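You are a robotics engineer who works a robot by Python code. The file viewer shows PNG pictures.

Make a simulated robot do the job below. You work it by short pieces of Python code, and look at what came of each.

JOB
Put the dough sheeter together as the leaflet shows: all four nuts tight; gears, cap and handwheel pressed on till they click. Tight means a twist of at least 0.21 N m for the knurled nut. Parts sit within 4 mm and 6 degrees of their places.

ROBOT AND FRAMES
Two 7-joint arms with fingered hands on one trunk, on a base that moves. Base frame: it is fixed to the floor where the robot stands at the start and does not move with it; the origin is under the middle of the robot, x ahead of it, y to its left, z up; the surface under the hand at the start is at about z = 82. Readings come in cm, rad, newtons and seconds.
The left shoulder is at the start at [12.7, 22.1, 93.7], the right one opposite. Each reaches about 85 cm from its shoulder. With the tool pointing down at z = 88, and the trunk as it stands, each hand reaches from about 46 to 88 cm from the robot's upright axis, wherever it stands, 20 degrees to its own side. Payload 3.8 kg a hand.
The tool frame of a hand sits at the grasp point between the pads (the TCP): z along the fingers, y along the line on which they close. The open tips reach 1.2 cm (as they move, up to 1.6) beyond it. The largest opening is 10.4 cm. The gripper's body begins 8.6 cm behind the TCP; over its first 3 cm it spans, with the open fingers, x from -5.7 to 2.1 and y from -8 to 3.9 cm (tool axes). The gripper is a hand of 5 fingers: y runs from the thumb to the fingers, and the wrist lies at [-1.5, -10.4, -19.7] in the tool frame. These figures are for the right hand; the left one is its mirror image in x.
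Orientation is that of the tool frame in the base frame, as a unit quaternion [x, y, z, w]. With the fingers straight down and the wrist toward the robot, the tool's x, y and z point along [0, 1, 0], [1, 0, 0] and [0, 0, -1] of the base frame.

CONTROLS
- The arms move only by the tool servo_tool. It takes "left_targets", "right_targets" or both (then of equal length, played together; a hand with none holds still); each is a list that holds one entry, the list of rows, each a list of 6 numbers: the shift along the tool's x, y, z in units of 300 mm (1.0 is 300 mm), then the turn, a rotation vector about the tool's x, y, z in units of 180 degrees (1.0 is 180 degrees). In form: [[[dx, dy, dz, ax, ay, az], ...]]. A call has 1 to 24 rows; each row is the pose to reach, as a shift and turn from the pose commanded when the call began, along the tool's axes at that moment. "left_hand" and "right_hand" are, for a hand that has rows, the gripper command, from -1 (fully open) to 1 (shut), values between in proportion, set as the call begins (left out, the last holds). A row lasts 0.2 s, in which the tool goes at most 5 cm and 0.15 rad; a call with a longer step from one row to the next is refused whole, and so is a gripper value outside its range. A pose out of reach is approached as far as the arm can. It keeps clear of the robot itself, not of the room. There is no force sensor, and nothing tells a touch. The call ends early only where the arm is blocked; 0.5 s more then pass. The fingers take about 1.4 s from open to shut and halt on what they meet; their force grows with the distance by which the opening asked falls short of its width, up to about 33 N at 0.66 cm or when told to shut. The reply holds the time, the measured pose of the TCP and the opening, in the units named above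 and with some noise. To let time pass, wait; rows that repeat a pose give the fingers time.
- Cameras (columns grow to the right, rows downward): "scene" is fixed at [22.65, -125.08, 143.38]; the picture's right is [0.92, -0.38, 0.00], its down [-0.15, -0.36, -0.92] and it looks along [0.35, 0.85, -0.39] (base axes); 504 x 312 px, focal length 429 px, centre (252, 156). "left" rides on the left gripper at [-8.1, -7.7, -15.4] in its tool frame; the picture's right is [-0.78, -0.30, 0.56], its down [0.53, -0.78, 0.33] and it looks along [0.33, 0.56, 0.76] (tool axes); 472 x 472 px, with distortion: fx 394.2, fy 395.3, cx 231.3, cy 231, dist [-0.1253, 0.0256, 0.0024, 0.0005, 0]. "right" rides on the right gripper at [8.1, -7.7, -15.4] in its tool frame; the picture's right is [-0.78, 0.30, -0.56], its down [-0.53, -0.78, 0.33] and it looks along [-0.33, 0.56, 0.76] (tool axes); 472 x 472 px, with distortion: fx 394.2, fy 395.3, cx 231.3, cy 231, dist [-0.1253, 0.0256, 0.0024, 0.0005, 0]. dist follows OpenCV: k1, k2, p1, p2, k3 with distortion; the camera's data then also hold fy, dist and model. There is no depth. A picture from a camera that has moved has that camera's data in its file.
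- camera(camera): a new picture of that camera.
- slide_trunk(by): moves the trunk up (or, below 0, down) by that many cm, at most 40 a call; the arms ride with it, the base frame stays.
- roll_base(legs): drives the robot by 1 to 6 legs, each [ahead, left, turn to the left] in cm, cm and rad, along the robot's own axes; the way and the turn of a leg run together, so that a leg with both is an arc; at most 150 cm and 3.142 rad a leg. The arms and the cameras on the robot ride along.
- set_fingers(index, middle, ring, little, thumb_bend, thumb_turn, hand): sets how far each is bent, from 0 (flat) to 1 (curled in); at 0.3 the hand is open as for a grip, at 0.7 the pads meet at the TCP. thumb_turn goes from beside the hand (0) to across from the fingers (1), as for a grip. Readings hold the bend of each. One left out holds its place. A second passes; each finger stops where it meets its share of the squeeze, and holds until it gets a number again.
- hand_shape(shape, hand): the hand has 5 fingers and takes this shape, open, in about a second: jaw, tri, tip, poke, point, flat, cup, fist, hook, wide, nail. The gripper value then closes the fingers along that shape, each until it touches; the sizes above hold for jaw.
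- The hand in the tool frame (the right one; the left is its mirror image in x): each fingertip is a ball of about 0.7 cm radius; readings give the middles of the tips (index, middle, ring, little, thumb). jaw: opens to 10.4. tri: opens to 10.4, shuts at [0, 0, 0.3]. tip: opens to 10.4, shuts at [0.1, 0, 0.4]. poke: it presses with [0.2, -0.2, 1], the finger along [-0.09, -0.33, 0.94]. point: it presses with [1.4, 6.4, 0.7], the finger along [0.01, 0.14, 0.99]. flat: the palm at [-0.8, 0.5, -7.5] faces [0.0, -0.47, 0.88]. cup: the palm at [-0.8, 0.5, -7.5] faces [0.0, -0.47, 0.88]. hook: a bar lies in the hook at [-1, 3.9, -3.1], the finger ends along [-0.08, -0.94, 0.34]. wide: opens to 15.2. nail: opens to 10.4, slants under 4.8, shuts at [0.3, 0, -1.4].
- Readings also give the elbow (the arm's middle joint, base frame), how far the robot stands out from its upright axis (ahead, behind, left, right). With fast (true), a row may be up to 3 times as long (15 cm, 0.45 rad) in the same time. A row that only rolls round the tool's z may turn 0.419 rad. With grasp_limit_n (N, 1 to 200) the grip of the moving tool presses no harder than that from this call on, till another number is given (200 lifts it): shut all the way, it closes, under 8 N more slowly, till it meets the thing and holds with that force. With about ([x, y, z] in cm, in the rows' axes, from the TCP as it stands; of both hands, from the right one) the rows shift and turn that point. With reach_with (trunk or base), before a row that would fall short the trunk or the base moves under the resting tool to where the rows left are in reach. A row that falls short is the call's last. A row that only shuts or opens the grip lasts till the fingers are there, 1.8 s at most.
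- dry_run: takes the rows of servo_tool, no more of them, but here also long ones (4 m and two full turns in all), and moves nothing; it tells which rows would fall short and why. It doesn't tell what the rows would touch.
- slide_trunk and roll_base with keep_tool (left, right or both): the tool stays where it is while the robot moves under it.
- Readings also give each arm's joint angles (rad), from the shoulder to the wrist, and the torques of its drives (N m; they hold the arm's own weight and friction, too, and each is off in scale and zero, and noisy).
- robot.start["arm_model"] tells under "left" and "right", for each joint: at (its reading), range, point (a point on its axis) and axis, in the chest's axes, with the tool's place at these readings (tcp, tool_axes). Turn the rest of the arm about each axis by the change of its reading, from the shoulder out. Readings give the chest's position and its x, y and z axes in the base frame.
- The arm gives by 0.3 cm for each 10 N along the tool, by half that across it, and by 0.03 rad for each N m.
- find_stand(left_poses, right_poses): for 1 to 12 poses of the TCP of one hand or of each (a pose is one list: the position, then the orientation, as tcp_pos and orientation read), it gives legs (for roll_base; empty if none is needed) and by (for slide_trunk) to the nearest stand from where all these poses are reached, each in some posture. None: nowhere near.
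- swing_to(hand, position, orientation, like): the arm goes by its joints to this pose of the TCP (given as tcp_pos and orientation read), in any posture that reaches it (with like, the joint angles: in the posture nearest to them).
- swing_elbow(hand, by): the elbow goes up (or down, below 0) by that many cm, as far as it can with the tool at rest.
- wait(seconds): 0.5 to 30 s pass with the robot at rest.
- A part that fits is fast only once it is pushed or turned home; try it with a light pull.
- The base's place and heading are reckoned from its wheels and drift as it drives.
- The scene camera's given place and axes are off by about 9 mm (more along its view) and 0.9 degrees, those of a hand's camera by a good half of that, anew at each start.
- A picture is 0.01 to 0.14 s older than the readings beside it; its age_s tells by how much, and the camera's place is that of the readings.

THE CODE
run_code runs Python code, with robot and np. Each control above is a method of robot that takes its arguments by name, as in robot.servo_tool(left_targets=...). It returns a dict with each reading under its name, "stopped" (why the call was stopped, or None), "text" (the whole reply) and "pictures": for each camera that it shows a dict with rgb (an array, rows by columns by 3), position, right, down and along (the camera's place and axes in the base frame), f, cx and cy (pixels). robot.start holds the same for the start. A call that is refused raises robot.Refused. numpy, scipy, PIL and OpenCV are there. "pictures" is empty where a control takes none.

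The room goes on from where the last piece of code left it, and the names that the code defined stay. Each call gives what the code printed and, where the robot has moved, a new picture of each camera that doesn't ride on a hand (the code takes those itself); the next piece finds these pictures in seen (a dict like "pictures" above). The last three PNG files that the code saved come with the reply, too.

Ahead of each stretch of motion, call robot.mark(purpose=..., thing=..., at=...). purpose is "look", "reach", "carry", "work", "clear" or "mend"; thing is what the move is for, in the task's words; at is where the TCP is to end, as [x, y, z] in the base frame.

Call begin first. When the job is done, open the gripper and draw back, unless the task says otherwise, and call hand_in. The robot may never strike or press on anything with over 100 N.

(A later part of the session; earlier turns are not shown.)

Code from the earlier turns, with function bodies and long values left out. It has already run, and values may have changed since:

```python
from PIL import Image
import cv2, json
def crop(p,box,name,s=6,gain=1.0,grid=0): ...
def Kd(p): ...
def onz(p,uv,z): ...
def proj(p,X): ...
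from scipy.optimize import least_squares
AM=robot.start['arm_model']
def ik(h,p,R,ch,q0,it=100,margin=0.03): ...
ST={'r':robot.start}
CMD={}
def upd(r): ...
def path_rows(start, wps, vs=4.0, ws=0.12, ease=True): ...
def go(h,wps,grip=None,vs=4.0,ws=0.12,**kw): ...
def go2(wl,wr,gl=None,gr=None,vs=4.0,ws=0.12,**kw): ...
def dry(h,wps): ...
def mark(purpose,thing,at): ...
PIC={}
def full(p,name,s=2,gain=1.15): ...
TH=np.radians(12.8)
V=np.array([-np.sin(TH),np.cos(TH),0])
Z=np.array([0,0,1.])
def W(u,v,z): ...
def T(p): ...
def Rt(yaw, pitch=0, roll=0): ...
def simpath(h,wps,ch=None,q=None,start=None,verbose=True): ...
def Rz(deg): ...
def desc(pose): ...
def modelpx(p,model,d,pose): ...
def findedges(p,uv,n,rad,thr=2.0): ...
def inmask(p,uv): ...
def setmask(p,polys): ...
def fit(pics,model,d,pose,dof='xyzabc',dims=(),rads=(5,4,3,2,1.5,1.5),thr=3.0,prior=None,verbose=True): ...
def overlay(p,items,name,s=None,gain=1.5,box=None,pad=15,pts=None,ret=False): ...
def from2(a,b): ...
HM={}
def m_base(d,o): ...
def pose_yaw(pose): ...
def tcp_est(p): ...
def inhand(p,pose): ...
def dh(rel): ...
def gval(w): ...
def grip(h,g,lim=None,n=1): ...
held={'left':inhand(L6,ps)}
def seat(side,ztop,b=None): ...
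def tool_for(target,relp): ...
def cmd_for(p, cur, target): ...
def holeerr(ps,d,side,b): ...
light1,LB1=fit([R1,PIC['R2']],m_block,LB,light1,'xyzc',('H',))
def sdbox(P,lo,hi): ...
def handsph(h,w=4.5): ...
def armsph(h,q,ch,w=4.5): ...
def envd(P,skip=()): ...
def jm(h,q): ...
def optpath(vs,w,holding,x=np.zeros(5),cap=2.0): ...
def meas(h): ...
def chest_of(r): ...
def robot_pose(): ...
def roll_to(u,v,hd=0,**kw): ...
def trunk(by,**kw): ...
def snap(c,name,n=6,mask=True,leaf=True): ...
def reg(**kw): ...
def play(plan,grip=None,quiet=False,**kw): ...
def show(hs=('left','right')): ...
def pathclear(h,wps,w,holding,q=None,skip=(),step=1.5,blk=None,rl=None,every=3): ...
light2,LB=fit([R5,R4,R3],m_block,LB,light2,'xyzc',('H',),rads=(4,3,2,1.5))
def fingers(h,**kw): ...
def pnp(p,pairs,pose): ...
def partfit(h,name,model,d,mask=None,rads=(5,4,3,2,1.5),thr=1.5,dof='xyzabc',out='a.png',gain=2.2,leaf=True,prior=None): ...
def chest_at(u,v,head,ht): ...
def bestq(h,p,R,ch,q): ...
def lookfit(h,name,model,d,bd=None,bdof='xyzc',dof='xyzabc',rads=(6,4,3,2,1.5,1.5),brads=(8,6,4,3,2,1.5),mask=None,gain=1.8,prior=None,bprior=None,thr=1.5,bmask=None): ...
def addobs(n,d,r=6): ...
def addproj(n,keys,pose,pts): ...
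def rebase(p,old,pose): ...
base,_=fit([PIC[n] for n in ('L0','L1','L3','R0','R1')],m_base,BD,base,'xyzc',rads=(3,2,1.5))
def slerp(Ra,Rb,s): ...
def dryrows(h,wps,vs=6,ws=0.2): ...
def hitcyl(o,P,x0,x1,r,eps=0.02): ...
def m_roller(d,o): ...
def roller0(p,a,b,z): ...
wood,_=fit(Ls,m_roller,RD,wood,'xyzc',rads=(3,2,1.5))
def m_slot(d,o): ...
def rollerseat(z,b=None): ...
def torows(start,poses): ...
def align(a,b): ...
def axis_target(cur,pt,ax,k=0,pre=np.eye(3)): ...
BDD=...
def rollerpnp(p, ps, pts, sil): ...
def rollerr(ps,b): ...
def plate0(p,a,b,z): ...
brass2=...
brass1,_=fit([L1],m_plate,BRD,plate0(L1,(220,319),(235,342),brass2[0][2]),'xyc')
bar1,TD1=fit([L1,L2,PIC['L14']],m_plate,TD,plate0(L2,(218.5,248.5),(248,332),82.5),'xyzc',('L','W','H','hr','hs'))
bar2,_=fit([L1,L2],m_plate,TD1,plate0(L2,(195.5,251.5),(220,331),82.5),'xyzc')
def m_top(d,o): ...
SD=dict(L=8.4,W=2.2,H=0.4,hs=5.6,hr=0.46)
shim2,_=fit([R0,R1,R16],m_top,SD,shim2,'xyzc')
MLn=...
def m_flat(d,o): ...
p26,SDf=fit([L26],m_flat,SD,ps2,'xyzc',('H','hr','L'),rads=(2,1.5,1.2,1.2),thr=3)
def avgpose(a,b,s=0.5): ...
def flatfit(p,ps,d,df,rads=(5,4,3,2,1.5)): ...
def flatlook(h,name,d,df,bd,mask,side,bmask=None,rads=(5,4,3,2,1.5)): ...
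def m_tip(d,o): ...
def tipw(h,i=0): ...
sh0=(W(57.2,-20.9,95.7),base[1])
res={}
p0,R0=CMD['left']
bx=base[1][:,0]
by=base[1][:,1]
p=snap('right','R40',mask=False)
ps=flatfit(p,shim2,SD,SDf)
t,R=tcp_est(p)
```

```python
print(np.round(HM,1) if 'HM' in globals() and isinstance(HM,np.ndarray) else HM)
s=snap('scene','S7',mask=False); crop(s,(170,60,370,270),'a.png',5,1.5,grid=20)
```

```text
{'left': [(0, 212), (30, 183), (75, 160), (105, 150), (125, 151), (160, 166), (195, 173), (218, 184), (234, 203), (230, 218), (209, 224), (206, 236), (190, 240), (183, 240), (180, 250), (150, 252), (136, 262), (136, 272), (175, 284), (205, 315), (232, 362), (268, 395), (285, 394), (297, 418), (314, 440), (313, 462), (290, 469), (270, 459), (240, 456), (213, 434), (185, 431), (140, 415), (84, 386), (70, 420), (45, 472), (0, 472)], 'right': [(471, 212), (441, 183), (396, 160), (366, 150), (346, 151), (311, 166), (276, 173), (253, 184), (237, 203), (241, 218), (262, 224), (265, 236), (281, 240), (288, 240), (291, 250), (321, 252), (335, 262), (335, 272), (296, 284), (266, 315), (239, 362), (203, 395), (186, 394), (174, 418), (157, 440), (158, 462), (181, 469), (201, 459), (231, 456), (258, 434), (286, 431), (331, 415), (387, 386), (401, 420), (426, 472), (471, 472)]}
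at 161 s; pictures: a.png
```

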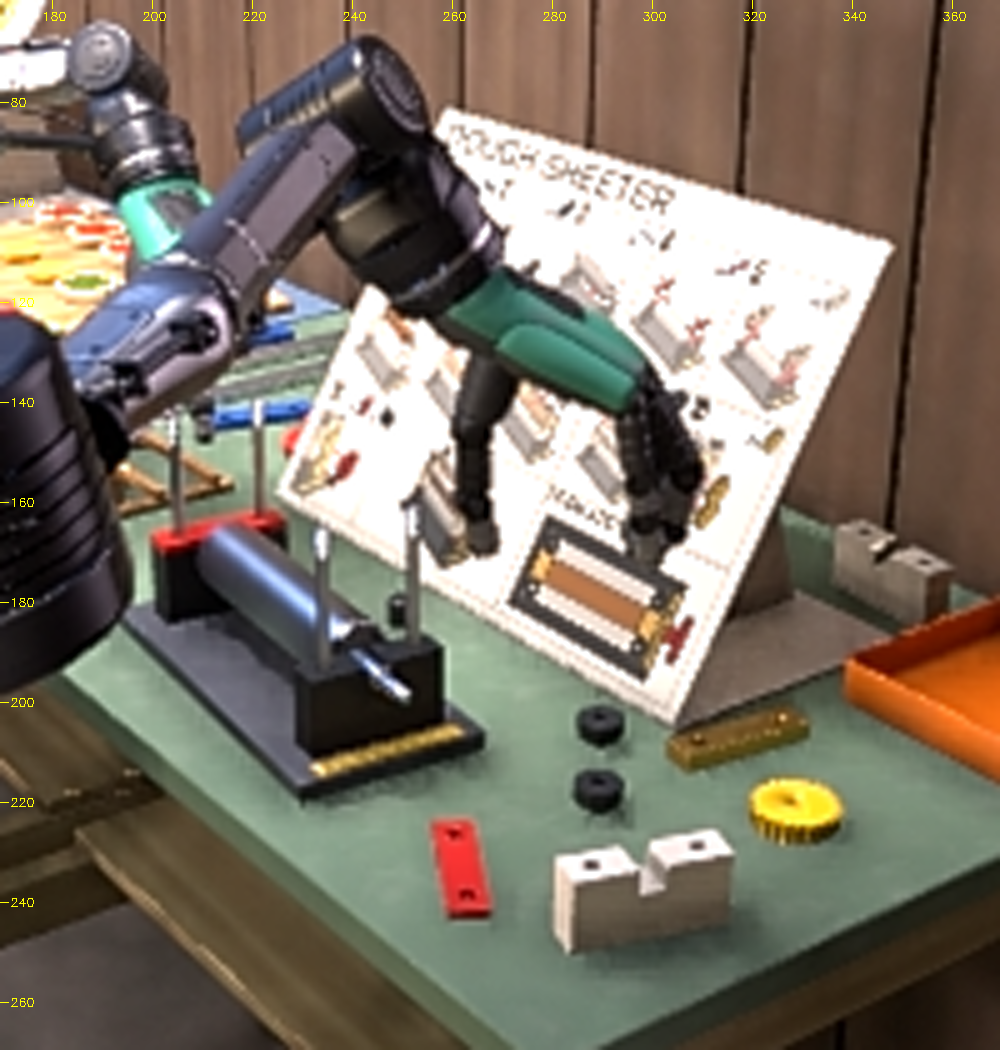

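```python
def hsph(h,shape='jaw',w=4.5):
    S=[]; y=w/2+0.7
    for x in (0.5,-1.1,-2.7,-4.2):
        for s in np.linspace(0,1,5): S.append((x*(0.6+0.4*s)-1.5*(0.4-0.4*s),-5.5+7.9*s,-12.3+4.3*s,1.7,0))
        k=1 if x>-4 else 0
        curled=(shape in('tip','nail') and x<0) or (shape=='tri' and x<-2) or shape=='fist'
        if curled:
            dz={0.5:0,-1.1:0,-2.7:-0.4,-4.2:-1.2}[x]
            S+=[(x,3.0,-6+dz*0.5,1.0,2),(x,2.5,-4.3+dz,0.95,2),(x,1.9,-2.4+dz,0.95,2),(x,0.2,-3.0+dz,0.85,2),(x*0.9,-0.9,-5.3+dz*0.7,0.75,2)]
        else:
            zt=-1.45 if shape=='nail' else 0.35
            S+=[(x,2.9+0.2*y,-6,0.95,1),(x,2.9+0.45*y,-3.7-(1-k),0.9,1),(x,1.5+0.78*y+(0.6 if shape=='nail' else 0),-1.6-(1-k)*1.6-(0.8 if shape=='nail' else 0),0.85,1),(x,y,zt-(1-k)*2,0.75,4)]
    zt=-1.45 if shape=='nail' else 0.3
    S+=[(0.2,-3.3,-9,1.9,3),(0.2,-2.8-0.3*y,-6,1.4,3),(0,-1.5-0.65*y,-3,1.0,3),(0,-y,zt,0.8,4),(8.1,-7.7,-15.4,1.9,5),(5.5,-7.6,-15.3,0.9,5),(3,-7.5,-15.2,0.9,5)]
    S=np.array(S)
    if h=='left': S[:,0]*=-1
    return S
NM=['palm','finger','curled','thumb','tip','cam']
def sdcyl(P,c,ax,r,a,b):
    d=P-c; t=d@ax; rr=np.linalg.norm(d-np.outer(t,ax),axis=1); q=np.c_[rr-r,np.maximum(a-t,t-b)]
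    return np.linalg.norm(np.maximum(q,0),axis=1)+np.minimum(q.max(1),0)
def obox(ps,L,Wd,H): return lambda P:sdbox((P-ps[0])@ps[1],(-L/2,-Wd/2,-H),(L/2,Wd/2,0))
def ocyl(u,v,r,H): return lambda P:sdcyl(P,W(u,v,82.07),Z,r,0,H)
STK={1:5.2,-1:4.8}
def sd_rods(P):
    Q=(P-base[0])@base[1]; Q=np.abs(Q*[1,1,0])+Q*[0,0,1]; return sdcyl(Q,np.array([2.8,9.5,0]),Z,0.4,0,13.42)
def sd_stack(P):
    Q=(P-base[0])@base[1]; return np.minimum(sdbox(Q,(-4.2,8.4,0),(4.2,10.6,STK[1])),sdbox(Q,(-4.2,-10.6,0),(4.2,-8.4,STK[-1])))
def sd_roll(zz):
    def f(P):
        Q=(P-base[0])@base[1]; c=np.array([0,0,zz]); y=np.array([0,1.,0])
        return np.min([sdcyl(Q,c,y,2.2,-8.2,8.2),sdcyl(Q,c,y,0.57,-10.65,10.65),sdcyl(Q,c,y,0.4,-13.65,0)],0)
    return f
OBJ={'rods':sd_rods,'stack':sd_stack,'steel':sd_roll(4.0),'plate':lambda P:obox(base,11.92,24.96,1.4)(P),
 'light1':obox(light1,8.4,2.2,4.1),'light2':obox(light2,8.4,2.2,4.1),'shim2':obox(shim2,8.4,2.2,0.4),'brass1':obox(brass1,8.4,2.2,1),'brass2':obox(brass2,8.4,2.2,1),
 'bar1':obox(bar1,21.5,2.2,0.9),'bar2':obox(bar2,21.5,2.2,0.9),'nutA':ocyl(61.6,-51.4,1.4,1.5),'nutB':ocyl(66.5,-45.5,1.4,1.5),'nutC':ocyl(93,-2.3,1.4,1.5),'nutD':ocyl(47.8,25,1.4,1.5),
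 'gearA':ocyl(69,-58.6,2.6,1.2),'gearB':ocyl(92,4.2,2.6,1.2),'wheel':ocyl(78.5,-0.3,2.9,2.5),'cap':ocyl(66.5,-25.5,0.9,2.2),'wood':lambda P:sdcyl(P,wood[0],wood[1][:,0],2.3,-10.7,13.7)}
def env2(P,skip=()):
    d=envd(P,('light2','sheeter','rollers','small')); d.update({k:f(P) for k,f in OBJ.items()}); return {k:v for k,v in d.items() if k not in skip}
def clr(h,pose,shape='jaw',w=4.5,skip=(),q=None,ch=None,extra=None,n=4):
    p,R=pose; S=hsph(h,shape,w); P=p+S[:,:3]@R.T; r=S[:,3]; nm=[NM[int(k)] for k in S[:,4]]
    e=0
    if q is not None:
        ch=ch or chest_of(ST['r']); q,e=ik(h,p,R,ch,q,it=60,margin=0.0); A,ra,na=armsph(h,q,ch,w); k=len(handsph(h,w)); P=np.vstack([P,A[k:]]); r=np.r_[r,ra[k:]]; nm+=na[k:]
    if extra is not None: P=np.vstack([P,p+extra@R.T]); r=np.r_[r,np.zeros(len(extra))]; nm+=['part']*len(extra)
    out=sorted([(round(float((v-r).min()),1),k,nm[int((v-r).argmin())]) for k,v in env2(P,skip).items()])[:n]
    return (out,q,e) if q is not None else out
def pclr(h,wps,shape='jaw',w=4.5,skip=(),extra=None,q=None,ch=None,start=None,every=4,lim=0.5):
    q=np.array(ST['r'][h+'_joint angles']) if q is None else q; rows=path_rows(start or CMD[h],wps,2,0.08)
    for i,ps in enumerate(rows):
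        c,q,e=clr(h,ps,shape,w,skip,q,ch,extra,3)
        if i%every==0 or i==len(rows)-1 or c[0][0]<lim or e>2e-3: print(T(ps[0]).round(1),c,'e %.3f jm %.2f'%(e,jm(h,q)))
    print('q',q.round(2)); return q
Rk=Rt(pose_yaw(shim2)-90); pk=shim2[0]-Rk@[0.3,0,0]; pk[2]=82.07+0.6-1.45
qR=np.array(ST['r']['right_joint angles'])
print(clr('right',(pk,Rk),'nail',3.2,('table','shim2'),qR))
pl=seat(-1,13.42+0.8); Rl=Rt(-96.1); 
print(clr('right',(pl[0]-Rl@[0.3,0,-0.84],Rl),'nail',2.2,(),qR))
print(clr('right',(pl[0]-Rl@[0.3,0,-0.84]-Z*2.3,Rl),'nail',2.2,(),qR))
```

```text
([(0.8, 'light1', 'curled'), (1.0, 'rods', 'cam'), (4.5, 'nutA', 'finger'), (6.6, 'stack', 'cam')], array([ 2.09526465,  1.21563614, -2.42310123,  2.23957762, -2.50135982,
        1.16707763, -1.32038219]), np.float64(1.3724866194628071e-05))
([(2.1, 'rods', 'curled'), (7.8, 'steel', 'tip'), (9.3, 'stack', 'tip'), (14.0, 'plate', 'tip')], array([ 2.14801488,  0.50663727, -1.98980172,  1.77791143, -1.47349545,
        1.91320038, -0.38712521]), np.float64(2.4323885376049874e-06))
([(0.2, 'rods', 'curled'), (5.5, 'steel', 'tip'), (7.0, 'stack', 'tip'), (11.7, 'plate', 'tip')], array([ 2.10366235,  0.50316295, -2.0033522 ,  1.78130787, -1.50701855,
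        1.88426728, -0.36564485]), np.float64(1.6109279285055008e-06))
at 161 s; pictures: none, as the robot has not moved
```

```python
pl0,Rl0=CMD['left']
wl=[(pl0+Z*6+V*1.0,Rl0,3),(W(55,-6,106),Rt(-50)),(W(54,3,108),Rt(-5))]
simpath('left',wl)
wr=[(pk+Z*5.0,Rk,3)]
pclr('right',wr,'nail',10,('table','shim2'))
```

```text
sim worst 0.0000 q [ 1.9   1.42 -1.29  2.27  1.42 -1.47  0.83]
[ 53.7 -56.2  99.4] [(13.6, 'rods', 'tip'), (14.0, 'light1', 'tip'), (16.2, 'steel', 'tip')] e 0.000 jm 0.29
[ 52.2 -53.1  88.8] [(5.0, 'light1', 'curled'), (6.1, 'rods', 'cam'), (7.4, 'nutA', 'tip')] e 0.000 jm 0.21
[ 51.8 -52.4  86.2] [(3.3, 'light1', 'curled'), (3.7, 'rods', 'cam'), (5.3, 'nutA', 'tip')] e 0.000 jm 0.21
q [ 2.19  1.3  -2.34  2.3  -2.38  1.25 -1.46]
at 161 s; pictures: none, as the robot has not moved
```

```python
mark('reach','red shim',pk)
upd(robot.hand_shape(shape='nail',hand='right'))
go2(wl,wr,gr=gval(3.2))
print(ST['r']['right_fingertips'],ST['r']['right_bend'])
MRn=[[(471-x,y) for x,y in MLn[0]]]
p=snap('right','R41',mask=False); full(p,'a.png',2,1.3)
```

```text
left uvz [ 53.94   3.13 108.18] d [-0.06  0.13  0.18] drot [-0.1  0.1  0.1] yaw -4.9 z [-0. -0. -1.] w 0.0 q [ 1.87  1.42 -1.25  2.28  1.42 -1.48  0.83] elb [ 24.  29. 116.] t 166.1
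right uvz [ 51.57 -52.2   86.41] d [-0.23  0.16  0.19] drot [-0.2  0.  -0.2] yaw -31.7 z [-0. -0. -1.] w 3.23 q [ 2.03  1.34 -2.16  2.32 -2.39  1.31 -1.49] elb [ 21. -71. 115.] t 166.1
[[0.19, 2.33, -1.38], [-0.9, -0.45, -4.78], [-2.5, -0.69, -5.51], [-3.71, -0.86, -6.21], [0.2, -2.43, -1.49]] [0.7, 0.93, 0.95, 0.96, 0.5, 1.0]
R41 leaf pts 0
at 166 s; pictures: scene, a.png
```

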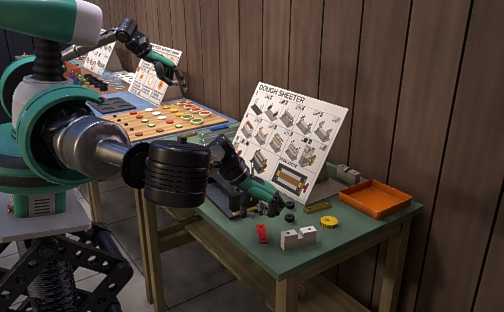

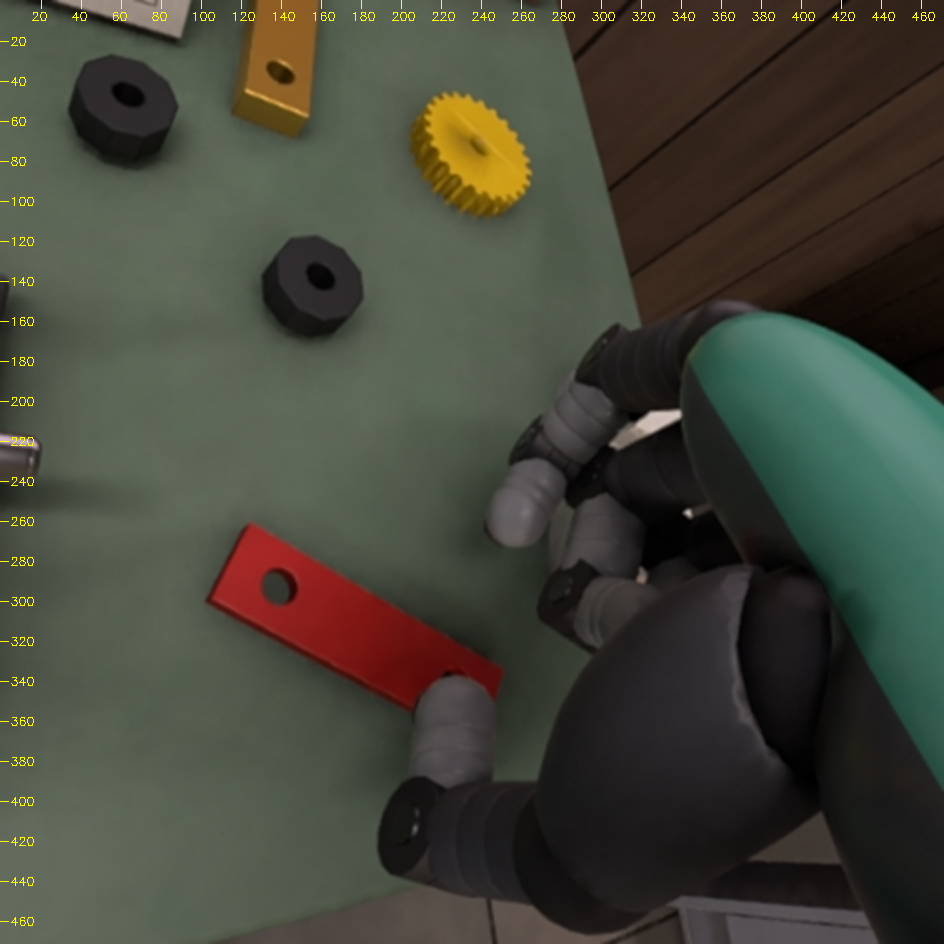

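```python
p=PIC['R41']; setmask(p,[[(204,338),(235,334),(248,350),(248,472),(185,472),(185,400),(204,385)]])
ps,_=fit([p],m_flat,SDf,shim2,'xyc',rads=(8,5,3,2,1.5)); ps2,_=fit([p],m_flat,SDf,ps,'xyzc',rads=(2,1.5,1.5))
overlay(p,[(m_flat,SDf,ps2)],'a.png',gain=1.5)
t,R=tcp_est(p); off=CMD['right'][0]-t; print(T(off).round(2),T(meas('right')[0]-t).round(2))
```

```text
uvz [ 52.04 -52.25  82.45] yaw 58.71 zaxis [0. 0. 1.] {} n 216 med 0.14 sd [0.003 0.004 0.001]
uvz [ 52.02 -52.2   82.58] yaw 58.69 zaxis [0. 0. 1.] {} n 216 med 0.16 sd [0.008 0.01  0.027 0.001]
[ 0.16 -0.13 -0.33] [-0.08  0.03 -0.14]
at 166 s; pictures: a.png
```

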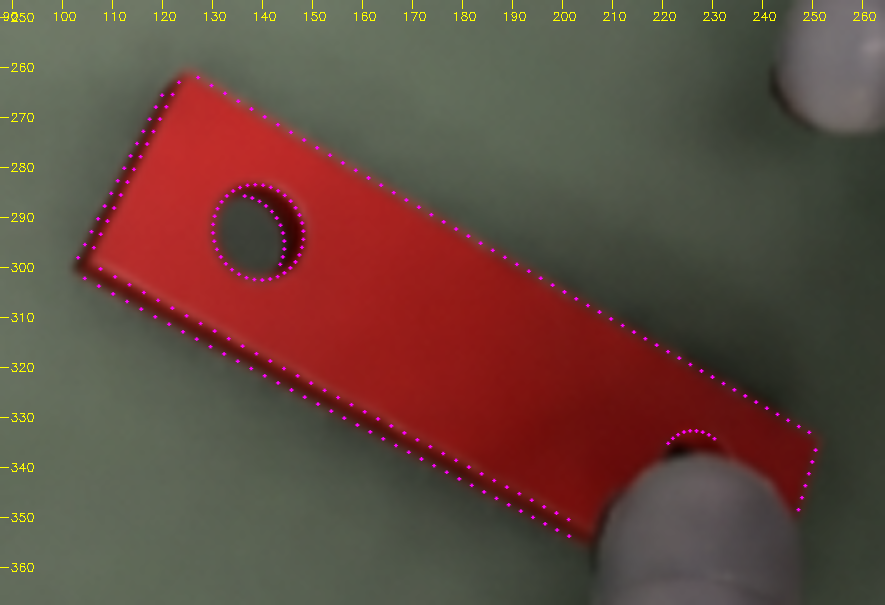

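```python
shim2=ps2; Rk=Rt(pose_yaw(shim2)-90); pk=shim2[0]-Rk@[0.25,-0.05,0]+off*[1,1,0]; pk[2]=81.0
go('right',[(pk+Z*1.2,Rk,2),(pk,Rk,0.6)])
grip('right',1,5)
go('right',[(pk+Z*2.4,Rk,0.8)])
print(ST['r']['right_fingertips'],ST['r']['right_bend'])
p=snap('right','R42',mask=False); full(p,'a.png',2,1.3)
```

```text
right uvz [ 52.02 -52.55  81.29] d [-0.07  0.02  0.29] drot [-0.  -0.2 -0.4] yaw -31.7 z [ 0. -0. -1.] w 3.25 q [ 1.9   1.28 -2.2   2.24 -2.52  1.22 -1.39] elb [ 22. -71. 114.] t 167.6
right uvz [ 52.02 -52.56  81.29] d [-0.06  0.01  0.29] drot [-0.  -0.2 -0.4] yaw -31.7 z [ 0. -0. -1.] w 2.26 q [ 1.9   1.28 -2.2   2.24 -2.52  1.22 -1.39] elb [ 22. -71. 114.] t 168.3
[[0.3, 1.71, -1.42], [-0.9, -0.45, -4.78], [-2.5, -0.69, -5.51], [-3.71, -0.86, -6.21], [0.21, -1.99, -1.49]] [0.72, 0.93, 0.95, 0.96, 0.5, 1.0]
right uvz [ 51.91 -52.52  83.65] d [-0.18  0.05  0.25] drot [-0.1  0.1  0.3] yaw -31.0 z [-0. -0. -1.] w 1.79 q [ 1.94  1.32 -2.17  2.28 -2.46  1.25 -1.46] elb [ 21. -71. 114.] t 169.4
[[0.29, 1.59, -1.42], [-0.84, -0.45, -5.5], [-2.57, -0.74, -6.2], [-3.59, -0.78, -6.87], [0.31, -1.68, -1.48]] [0.73, 0.99, 1.0, 1.0, 0.5, 1.0]
R42 leaf pts 0
at 169 s; pictures: scene, a.png
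```

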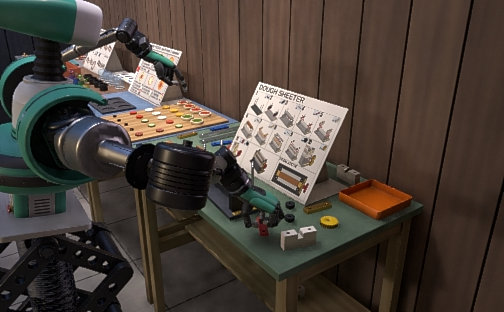

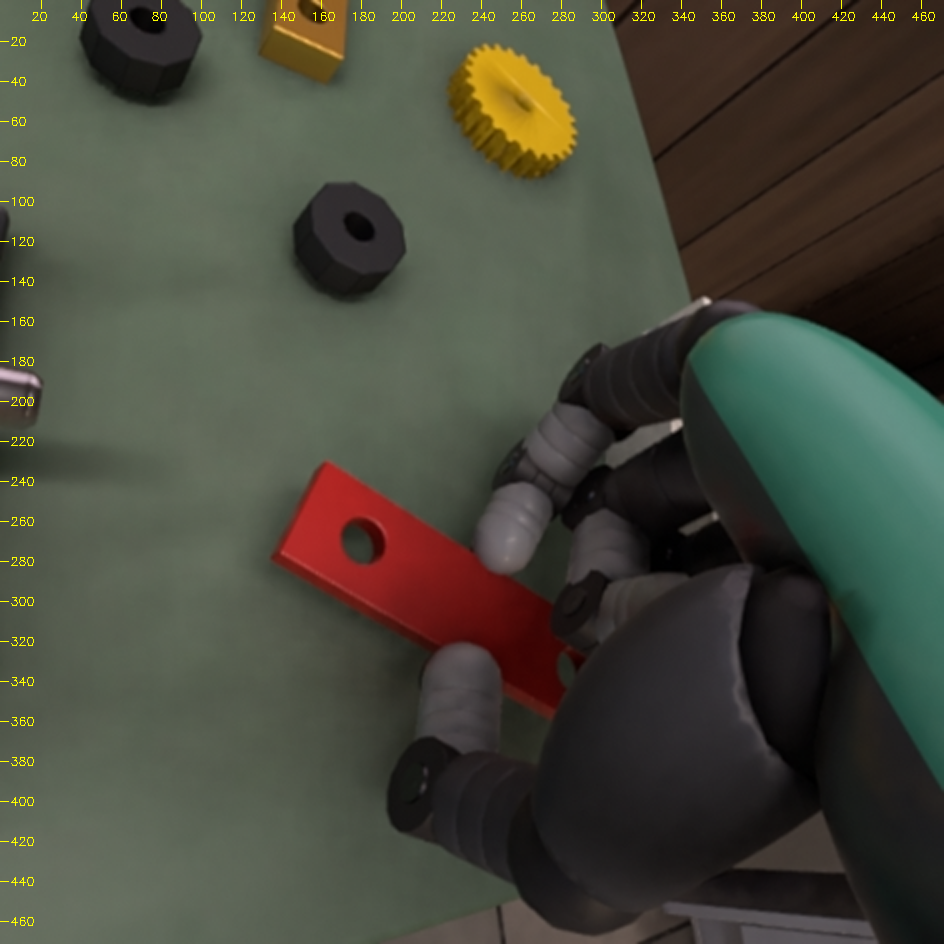

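```python
MRn=[[(471,212),(441,183),(366,150),(311,166),(271,200),(246,235),(235,262),(238,282),(256,290),(273,300),(275,320),(290,330),(270,360),(251,358),(251,335),(242,320),(222,319),(209,335),(206,368),(191,385),(195,402),(246,428),(271,450),(306,460),(385,400),(426,472),(471,472)]]
p=PIC['R42']; setmask(p,MRn); t,R=tcp_est(p)
ps=(t+R@[0.3,0,-0.9],R@np.diag([1,-1,-1.]))
ps=flatfit(p,ps,SD,SDf,rads=(8,6,4,3,2,1.5)); held['right']=inhand(p,ps); print(dh(held['right']))
overlay(p,[(m_flat,SDf,ps)],'a.png',gain=1.6)
```

```text
uvz [ 52.14 -52.25  84.68] yaw 58.09 zaxis [0.004 0.046 0.999] {} n 69 med 0.13 sd [0.023 0.034 0.059 0.015 0.011 0.006]
uvz [ 52.11 -52.18  84.78] yaw 58.27 zaxis [0.015 0.022 1.   ] {} n 177 med 0.11 sd [0.009 0.014 0.025 0.005 0.005 0.003]
pos [ 0.37  0.02 -1.11] x [0.999 0.012 0.03 ] z [ 0.03  -0.007 -1.   ]
at 169 s; pictures: a.png
```

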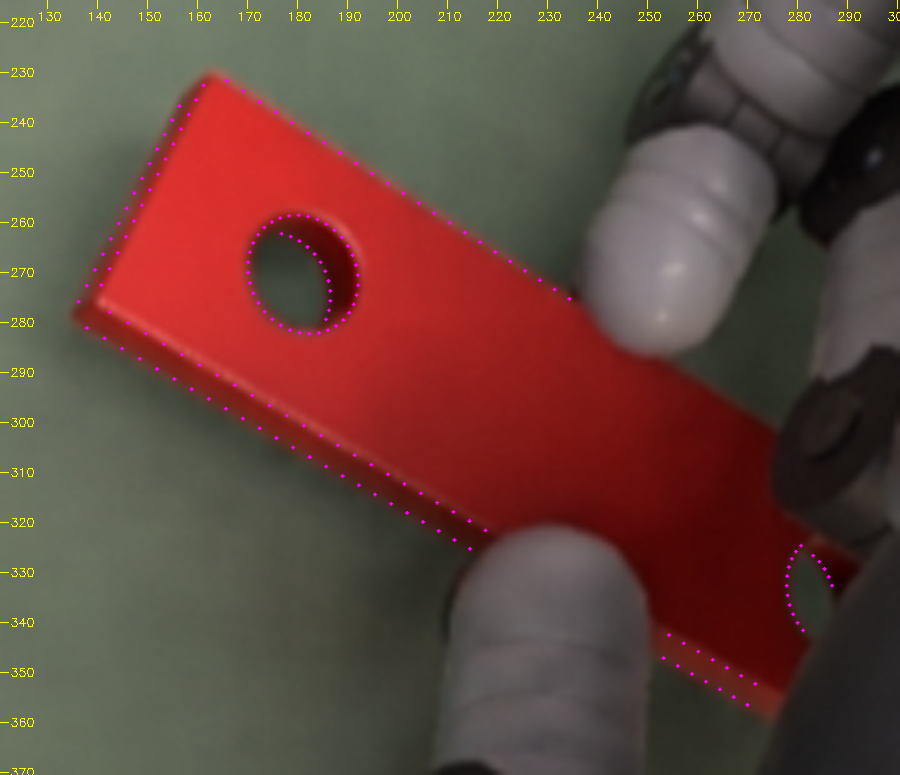

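```python
tg=tool_for(seat(-1,13.42+0.4+2.3),held['right']); tg=(tg[0]+off,tg[1])
SP=np.array([[x,y,z] for x in np.linspace(-4.2,4.2,9) for y in(-1.1,1.1) for z in(0,-0.4)])
p0,R0=CMD['right']
wr=[(p0+Z*6-V*0.5,R0,2.5),(W(53,-49.5,98),slerp(R0,tg[1],0.6),3),(tg[0]+Z*0.6-V*3,tg[1],3),(tg[0],tg[1],2)]
q=pclr('right',wr,'nail',2.2,('table','shim2'),extra=held['right'][0]+SP@held['right'][1].T)
```

```text
[ 52.1 -52.7  85.4] [(2.4, 'light1', 'curled'), (3.0, 'rods', 'cam'), (4.5, 'steel', 'part')] e 0.000 jm 0.23
[ 52.3 -52.3  91.3] [(5.8, 'steel', 'part'), (6.9, 'light1', 'part'), (8.1, 'rods', 'cam')] e 0.000 jm 0.21
[ 52.7 -50.7  95.1] [(7.1, 'rods', 'part'), (8.7, 'steel', 'part'), (9.8, 'stack', 'part')] e 0.000 jm 0.28
[ 53.3 -48.4  98.1] [(6.0, 'rods', 'part'), (11.3, 'steel', 'part'), (11.7, 'stack', 'part')] e 0.000 jm 0.11
[ 54.5 -44.   98.6] [(3.5, 'rods', 'part'), (10.3, 'steel', 'tip'), (11.1, 'stack', 'tip')] e 0.000 jm 0.00
[ 54.8 -39.8  98.1] [(2.1, 'rods', 'part'), (9.1, 'steel', 'tip'), (10.5, 'stack', 'tip')] e 0.000 jm 0.00
q [ 2.07  0.56 -1.85  1.8  -1.56  2.01 -0.38]
at 169 s; pictures: none, as the robot has not moved
```

```python
print(AM['right']['range'])
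if dry('right',wr):
    mark('carry','red shim',tg[0]-Z*4)
    go('right',wr)
    p,ps,b=flatlook('right','R43',SD,SDf,BDD,MRn,-1)
    full(p,'c.png',2,1.3)
```

```text
[[-1.15192, 2.96706], [-0.40143, 2.56563], [-2.56563, 2.56563], [0.03491, 2.51327], [-2.86234, 2.86234], [-2.00713, 2.00713], [-3.00197, 3.00197]]
every row is in reach
right 
right uvz [ 54.43 -39.86  98.34] d [-0.37 -0.01  0.22] drot [-0.1  0.3 -0. ] yaw -95.4 z [ 0.02  0.   -1.  ] w 1.8 q [ 2.29  0.48 -2.1   1.81 -1.39  1.83 -0.4 ] elb [ 36. -55. 127.] t 173.0
R43 leaf pts 0
uvz [ 54.87 -39.85  99.21] yaw -5.52 zaxis [0.124 0.105 0.987] {} n 64 med 0.18 sd [0.021 0.044 0.082 0.033 0.022 0.008]
uvz [ 54.9  -39.82  99.28] yaw -5.01 zaxis [0.103 0.086 0.991] {} n 155 med 0.18 sd [0.011 0.014 0.028 0.01  0.008 0.004]
 in hand pos [ 0.29  0.03 -0.85] x [ 0.991 -0.006  0.13 ] z [ 0.129 -0.108 -0.986] shift 0.27
uvz [ 56.06 -30.19  83.49] yaw -5.27 zaxis [0. 0. 1.] {} n 131 med 0.27 sd [0.021 0.02  0.054 0.002]
[[-0.342 -0.246  1.658]
 [-0.312 -0.252  2.234]]
at 173 s; pictures: scene, a.png, b.png, c.png
```

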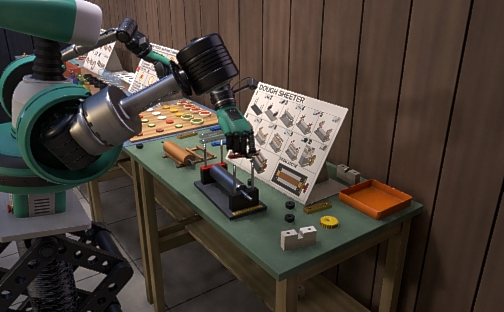

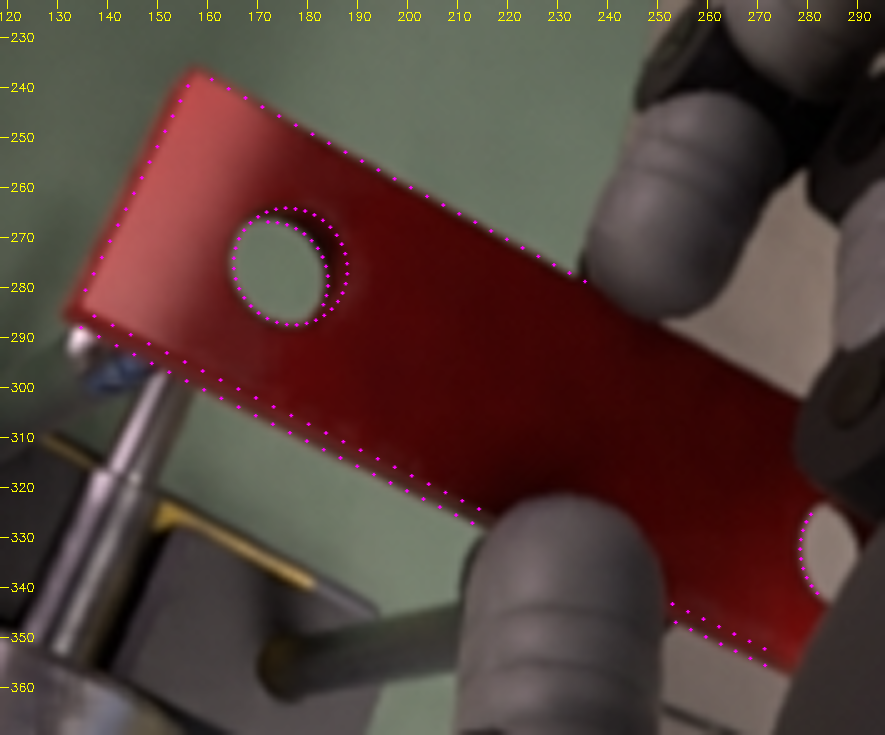

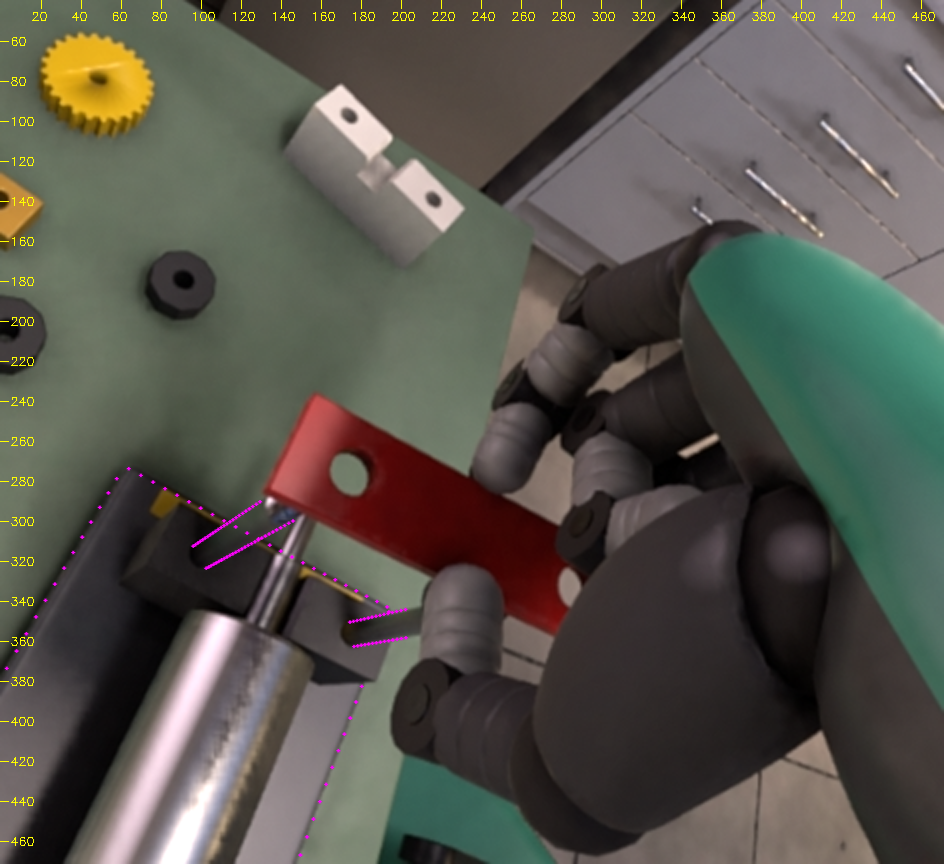

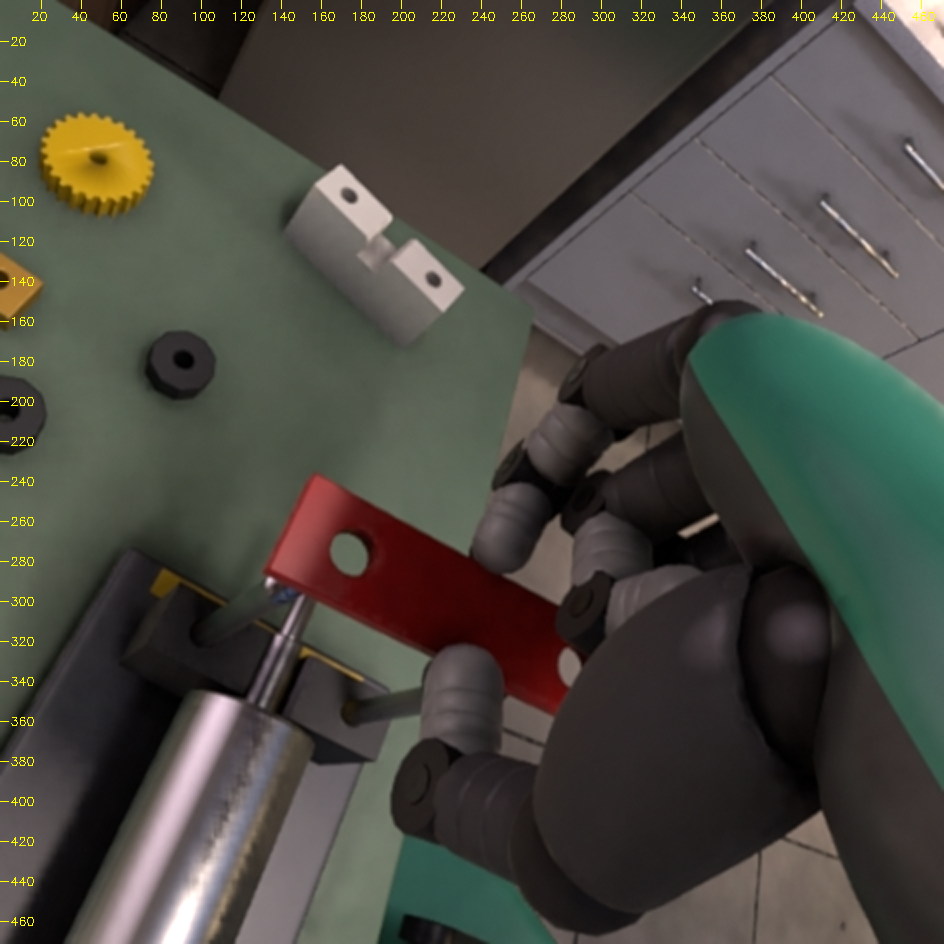

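```python
c=cmd_for(p,ps,seat(-1,13.42+0.4+0.45,b))
go('right',[(c[0]+Z*0.7,c[1],0.8),(c[0],c[1],0.4)],ws=0.08)
p,ps,b=flatlook('right','R44',SD,SDf,BDD,MRn,-1)
```

```text
right uvz [ 55.1  -39.57  96.84] d [-0.1   0.01  0.23] drot [-0.1  0.2 -0. ] yaw -95.5 z [ 0.14  0.1  -0.99] w 1.78 q [ 2.29  0.56 -2.1   1.91 -1.46  1.71 -0.31] elb [ 35. -58. 127.] t 174.3
R44 leaf pts 0
uvz [ 55.19 -39.61  97.88] yaw -4.93 zaxis [-0.003 -0.023  1.   ] {} n 67 med 0.17 sd [0.014 0.028 0.074 0.023 0.015 0.005]
uvz [ 55.2  -39.6   97.95] yaw -4.60 zaxis [-0.017 -0.039  0.999] {} n 154 med 0.24 sd [0.01  0.014 0.041 0.012 0.009 0.003]
 in hand pos [ 0.32 -0.01 -0.94] x [ 0.993 -0.013  0.12 ] z [ 0.119 -0.078 -0.99 ] shift 0.10
uvz [ 55.81 -30.26  83.25] yaw -4.57 zaxis [0. 0. 1.] {} n 84 med 0.32 sd [0.015 0.022 0.068 0.002]
[[0.137 0.144 0.88 ]
 [0.137 0.16  0.831]]
at 174 s; pictures: scene, a.png, b.png
```

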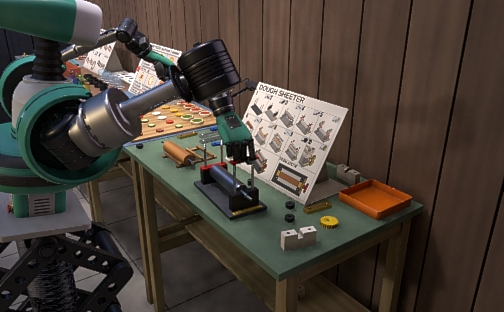

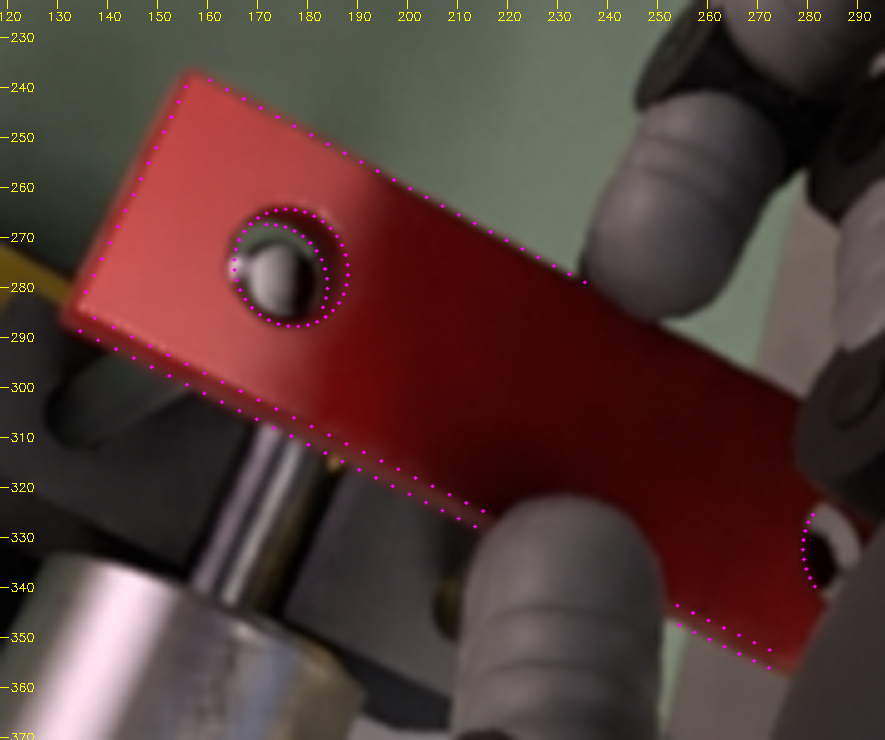

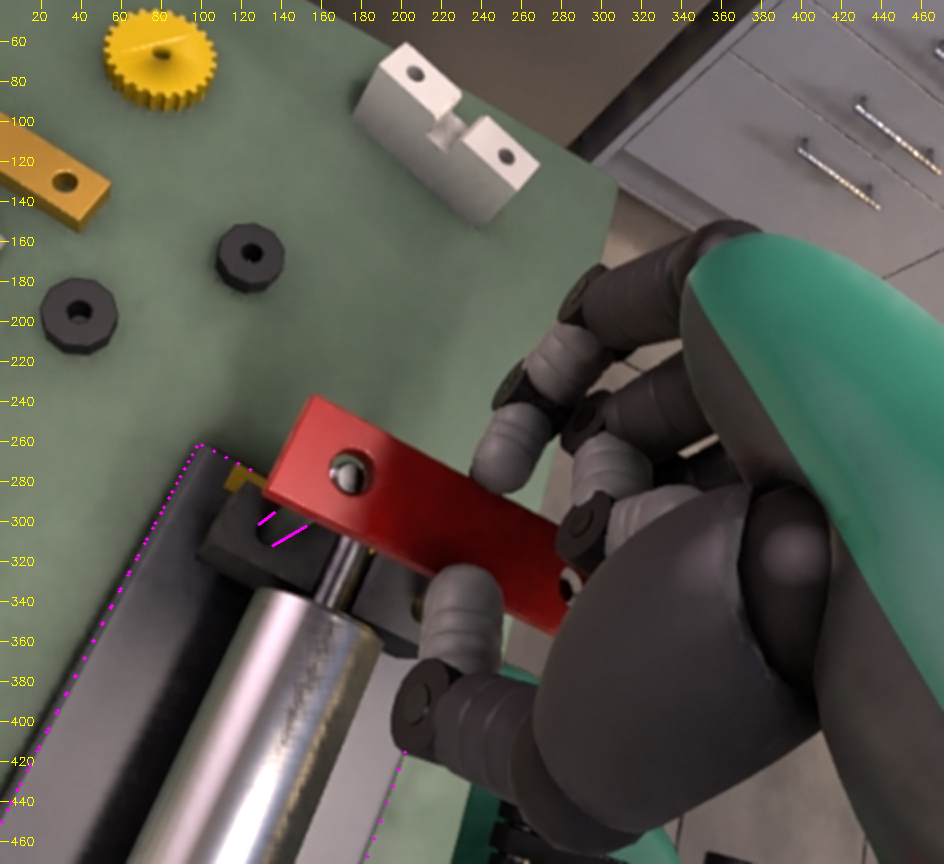

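```python
b43=(W(56.06,-30.19,83.49),Rz(-5.27+np.degrees(TH)))
tips=lambda b,side:[b[0]+b[1]@np.array([s*2.8,side*9.5,13.42]) for s in(1,-1)]
print(proj(p,np.array(tips(b43,-1))).round(1),proj(p,np.array(tips(b,-1))).round(1))
print(holeerr(ps,SD,-1,b43))
def twocrop(p,c1,c2,name,r=18,s=14,gain=2.0,pts=None):
    ims=[]
    for c in (c1,c2):
        box=(int(c[0]-r),int(c[1]-r),int(c[0]+r),int(c[1]+r)); crop(p,box,name,s,gain,grid=5); a=np.array(Image.open(name))
        if pts is not None:
            for q in np.array(proj(p,pts)).reshape(-1,2): cv2.circle(a,(int((q[0]-box[0]+0.5)*s),int((q[1]-box[1]+0.5)*s)),2,(255,0,255),-1)
        ims.append(a)
    Image.fromarray(np.hstack(ims)).save(name)
C=lambda c,r:c+np.array([[r*np.cos(a),r*np.sin(a),0] for a in np.linspace(0,6.28,16,endpoint=False)])
twocrop(p,(176,277),(283,333),'a.png',pts=np.vstack([C(t,0.29) for t in tips(b43,-1)]))
twocrop(p,(176,277),(283,333),'b.png')
```

```text
[[170.4 279.5]
 [277.  334.5]] [[171.9 280.8]
 [277.2 333.5]]
[[0.009 0.088 0.636]
 [0.009 0.035 0.587]]
at 174 s; pictures: a.png, b.png
```

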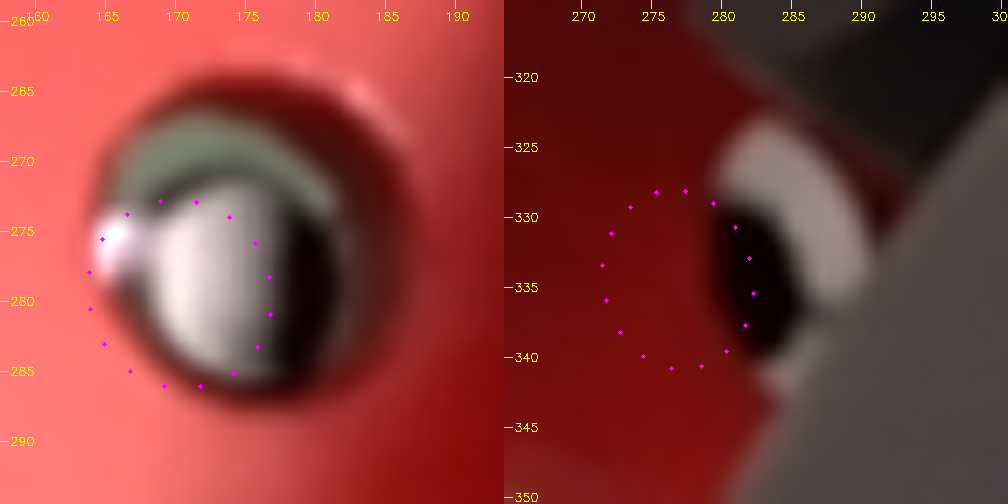

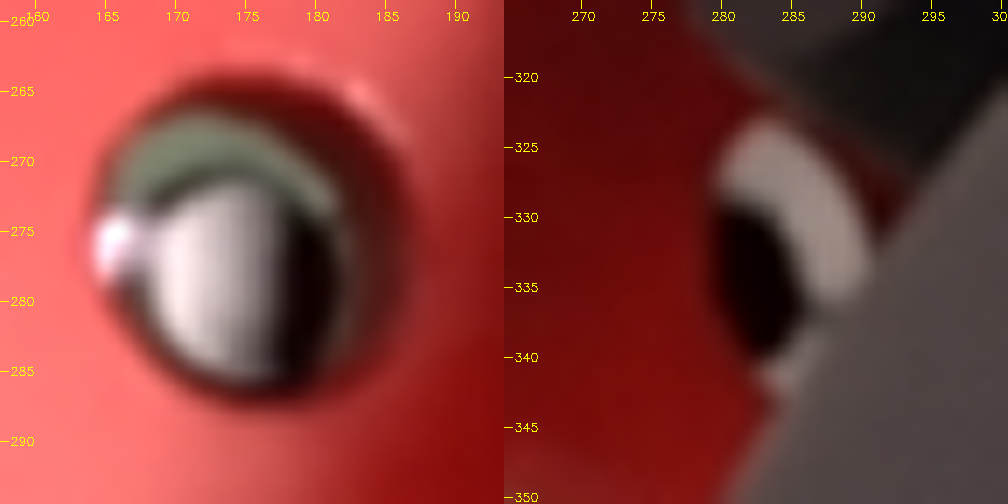

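```python
def basejoint(q,b0,side,px,bd,zprior=None,wt=3,rads=(3,2,1.5,1.5),idx=(0,1)):
    f=lambda x:(b0[0]+x[:3],Rz(np.degrees(x[3]))@b0[1]); x=np.zeros(4); px=np.array(px,float); idx=list(idx)
    tr=lambda x:((proj(q,np.array(tips(f(x),side)))[idx]-px)*wt).ravel()
    x=least_squares(lambda x:np.r_[tr(x),x[2]*5],x).x
    for rad in rads:
        uv,n,vis=modelpx(q,m_base,bd,f(x)); off,ok,g=findedges(q,uv,n,rad,3); ok&=vis&~inmask(q,uv); Q=(uv+off[:,None]*n)[ok]; n=n[ok]
        s=least_squares(lambda x:np.r_[((modelpx(q,m_base,bd,f(x))[0][ok]-Q)*n).sum(1)*0.5,tr(x)],x,loss='soft_l1',f_scale=0.7); x=s.x
    print(desc(f(x)),'n',ok.sum(),'tip res',(tr(x)/wt).round(1)); return f(x)
bj=basejoint(p['q'],b43,-1,[(175,278.5),(280.3,335.3)],BDD)
print(holeerr(ps,SD,-1,bj))
for z in (96.7,96.85,97.0,97.15):
    bb=from2(onz(p,(175,278.5),z),onz(p,(280.3,335.3),z)); d=np.linalg.norm(onz(p,(175,278.5),z)-onz(p,(280.3,335.3),z)); bb=(bb[0]+bb[1]@[0,9.5,-13.42],bb[1]); print(z,round(d,2),holeerr(ps,SD,-1,bb).tolist())
overlay(p['q'],[(m_base,BDD,bj)],'b.png',gain=2.2,box=(0,230,300,472),s=4)
```

```text
uvz [ 56.06 -30.26  83.55] yaw -6.24 zaxis [0. 0. 1.] n 74 tip res [-0.1  0.   0.   0. ]
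[[0.156 0.204 0.578]
 [0.158 0.056 0.529]]
96.7 5.69 [[0.252, 0.294, 0.846], [0.254, 0.145, 0.797]]
96.85 5.64 [[0.198, 0.244, 0.696], [0.2, 0.096, 0.647]]
97.0 5.58 [[0.144, 0.195, 0.546], [0.146, 0.046, 0.497]]
97.15 5.53 [[0.09, 0.146, 0.396], [0.093, -0.003, 0.347]]
at 174 s; pictures: b.png
```

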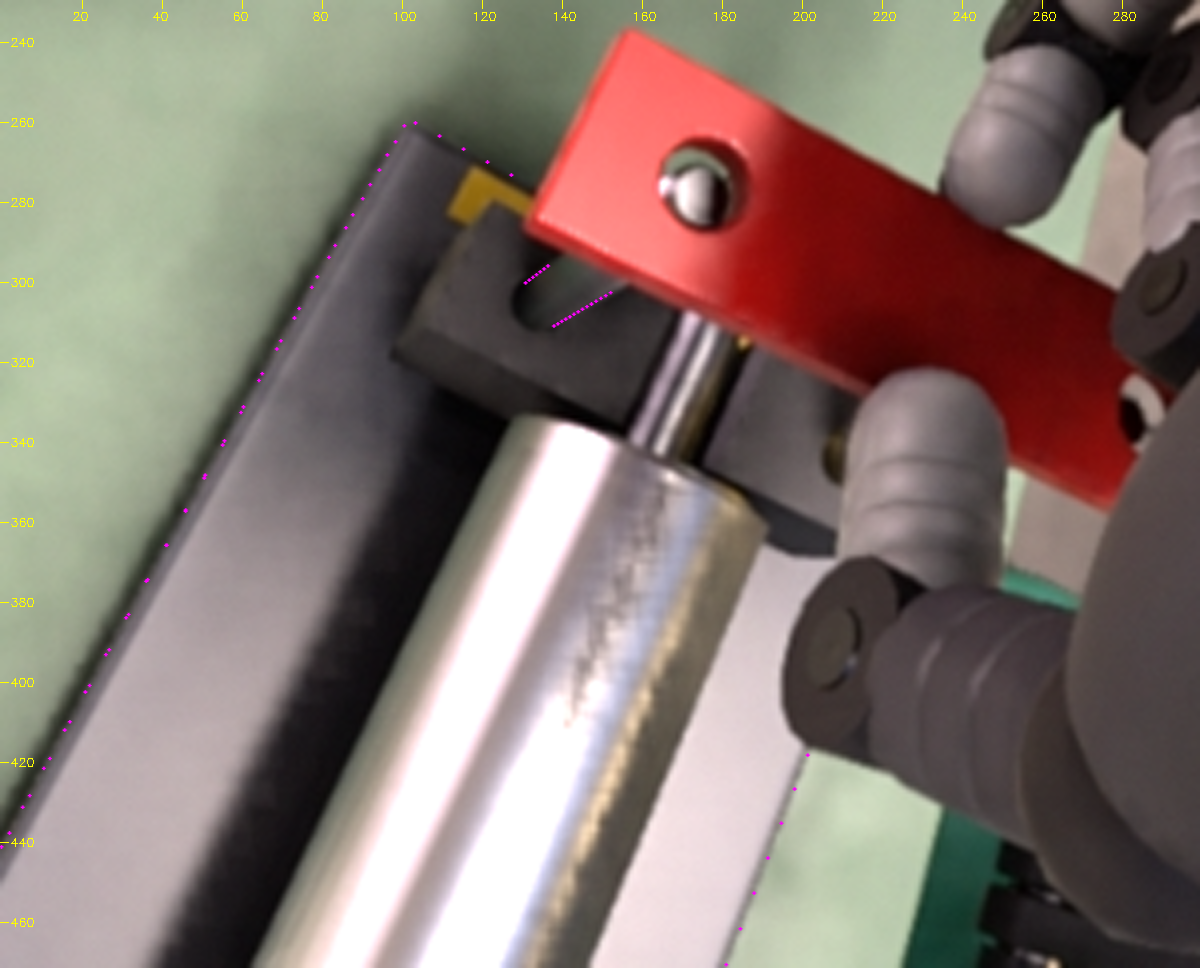

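```python
tgt=seat(-1,13.42+0.4+0.12,bj); tgt=(tgt[0],slerp(ps[1],tgt[1],0.8))
c=cmd_for(p,ps,tgt)
go('right',[(c[0],c[1],0.3)])
p,ps,b=flatlook('right','R45',SD,SDf,BDD,MRn,-1)
twocrop(p,(176,277),(283,333),'b.png')
```

```text
right uvz [ 55.02 -39.7   96.49] d [-0.01  0.01  0.31] drot [ 0.1 -0.3 -0. ] yaw -96.7 z [ 0.14  0.07 -0.99] w 1.78 q [ 2.28  0.54 -2.11  1.9  -1.46  1.72 -0.28] elb [ 35. -57. 127.] t 175.0
R45 leaf pts 0
uvz [ 55.08 -39.68  97.43] yaw -7.01 zaxis [0.047 0.019 0.999] {} n 67 med 0.23 sd [0.012 0.03  0.072 0.028 0.021 0.007]
uvz [ 55.09 -39.66  97.49] yaw -6.53 zaxis [0.025 0.008 1.   ] {} n 151 med 0.24 sd [0.008 0.014 0.038 0.014 0.011 0.004]
 in hand pos [ 0.3   0.02 -0.86] x [0.987 0.003 0.161] z [ 0.161 -0.102 -0.982] shift 0.09
uvz [ 55.8  -30.32  83.17] yaw -4.65 zaxis [0. 0. 1.] {} n 85 med 0.29 sd [0.016 0.023 0.057 0.002]
[[0.034 0.014 0.388]
 [0.04  0.217 0.565]]
at 175 s; pictures: scene, a.png, b.png
```

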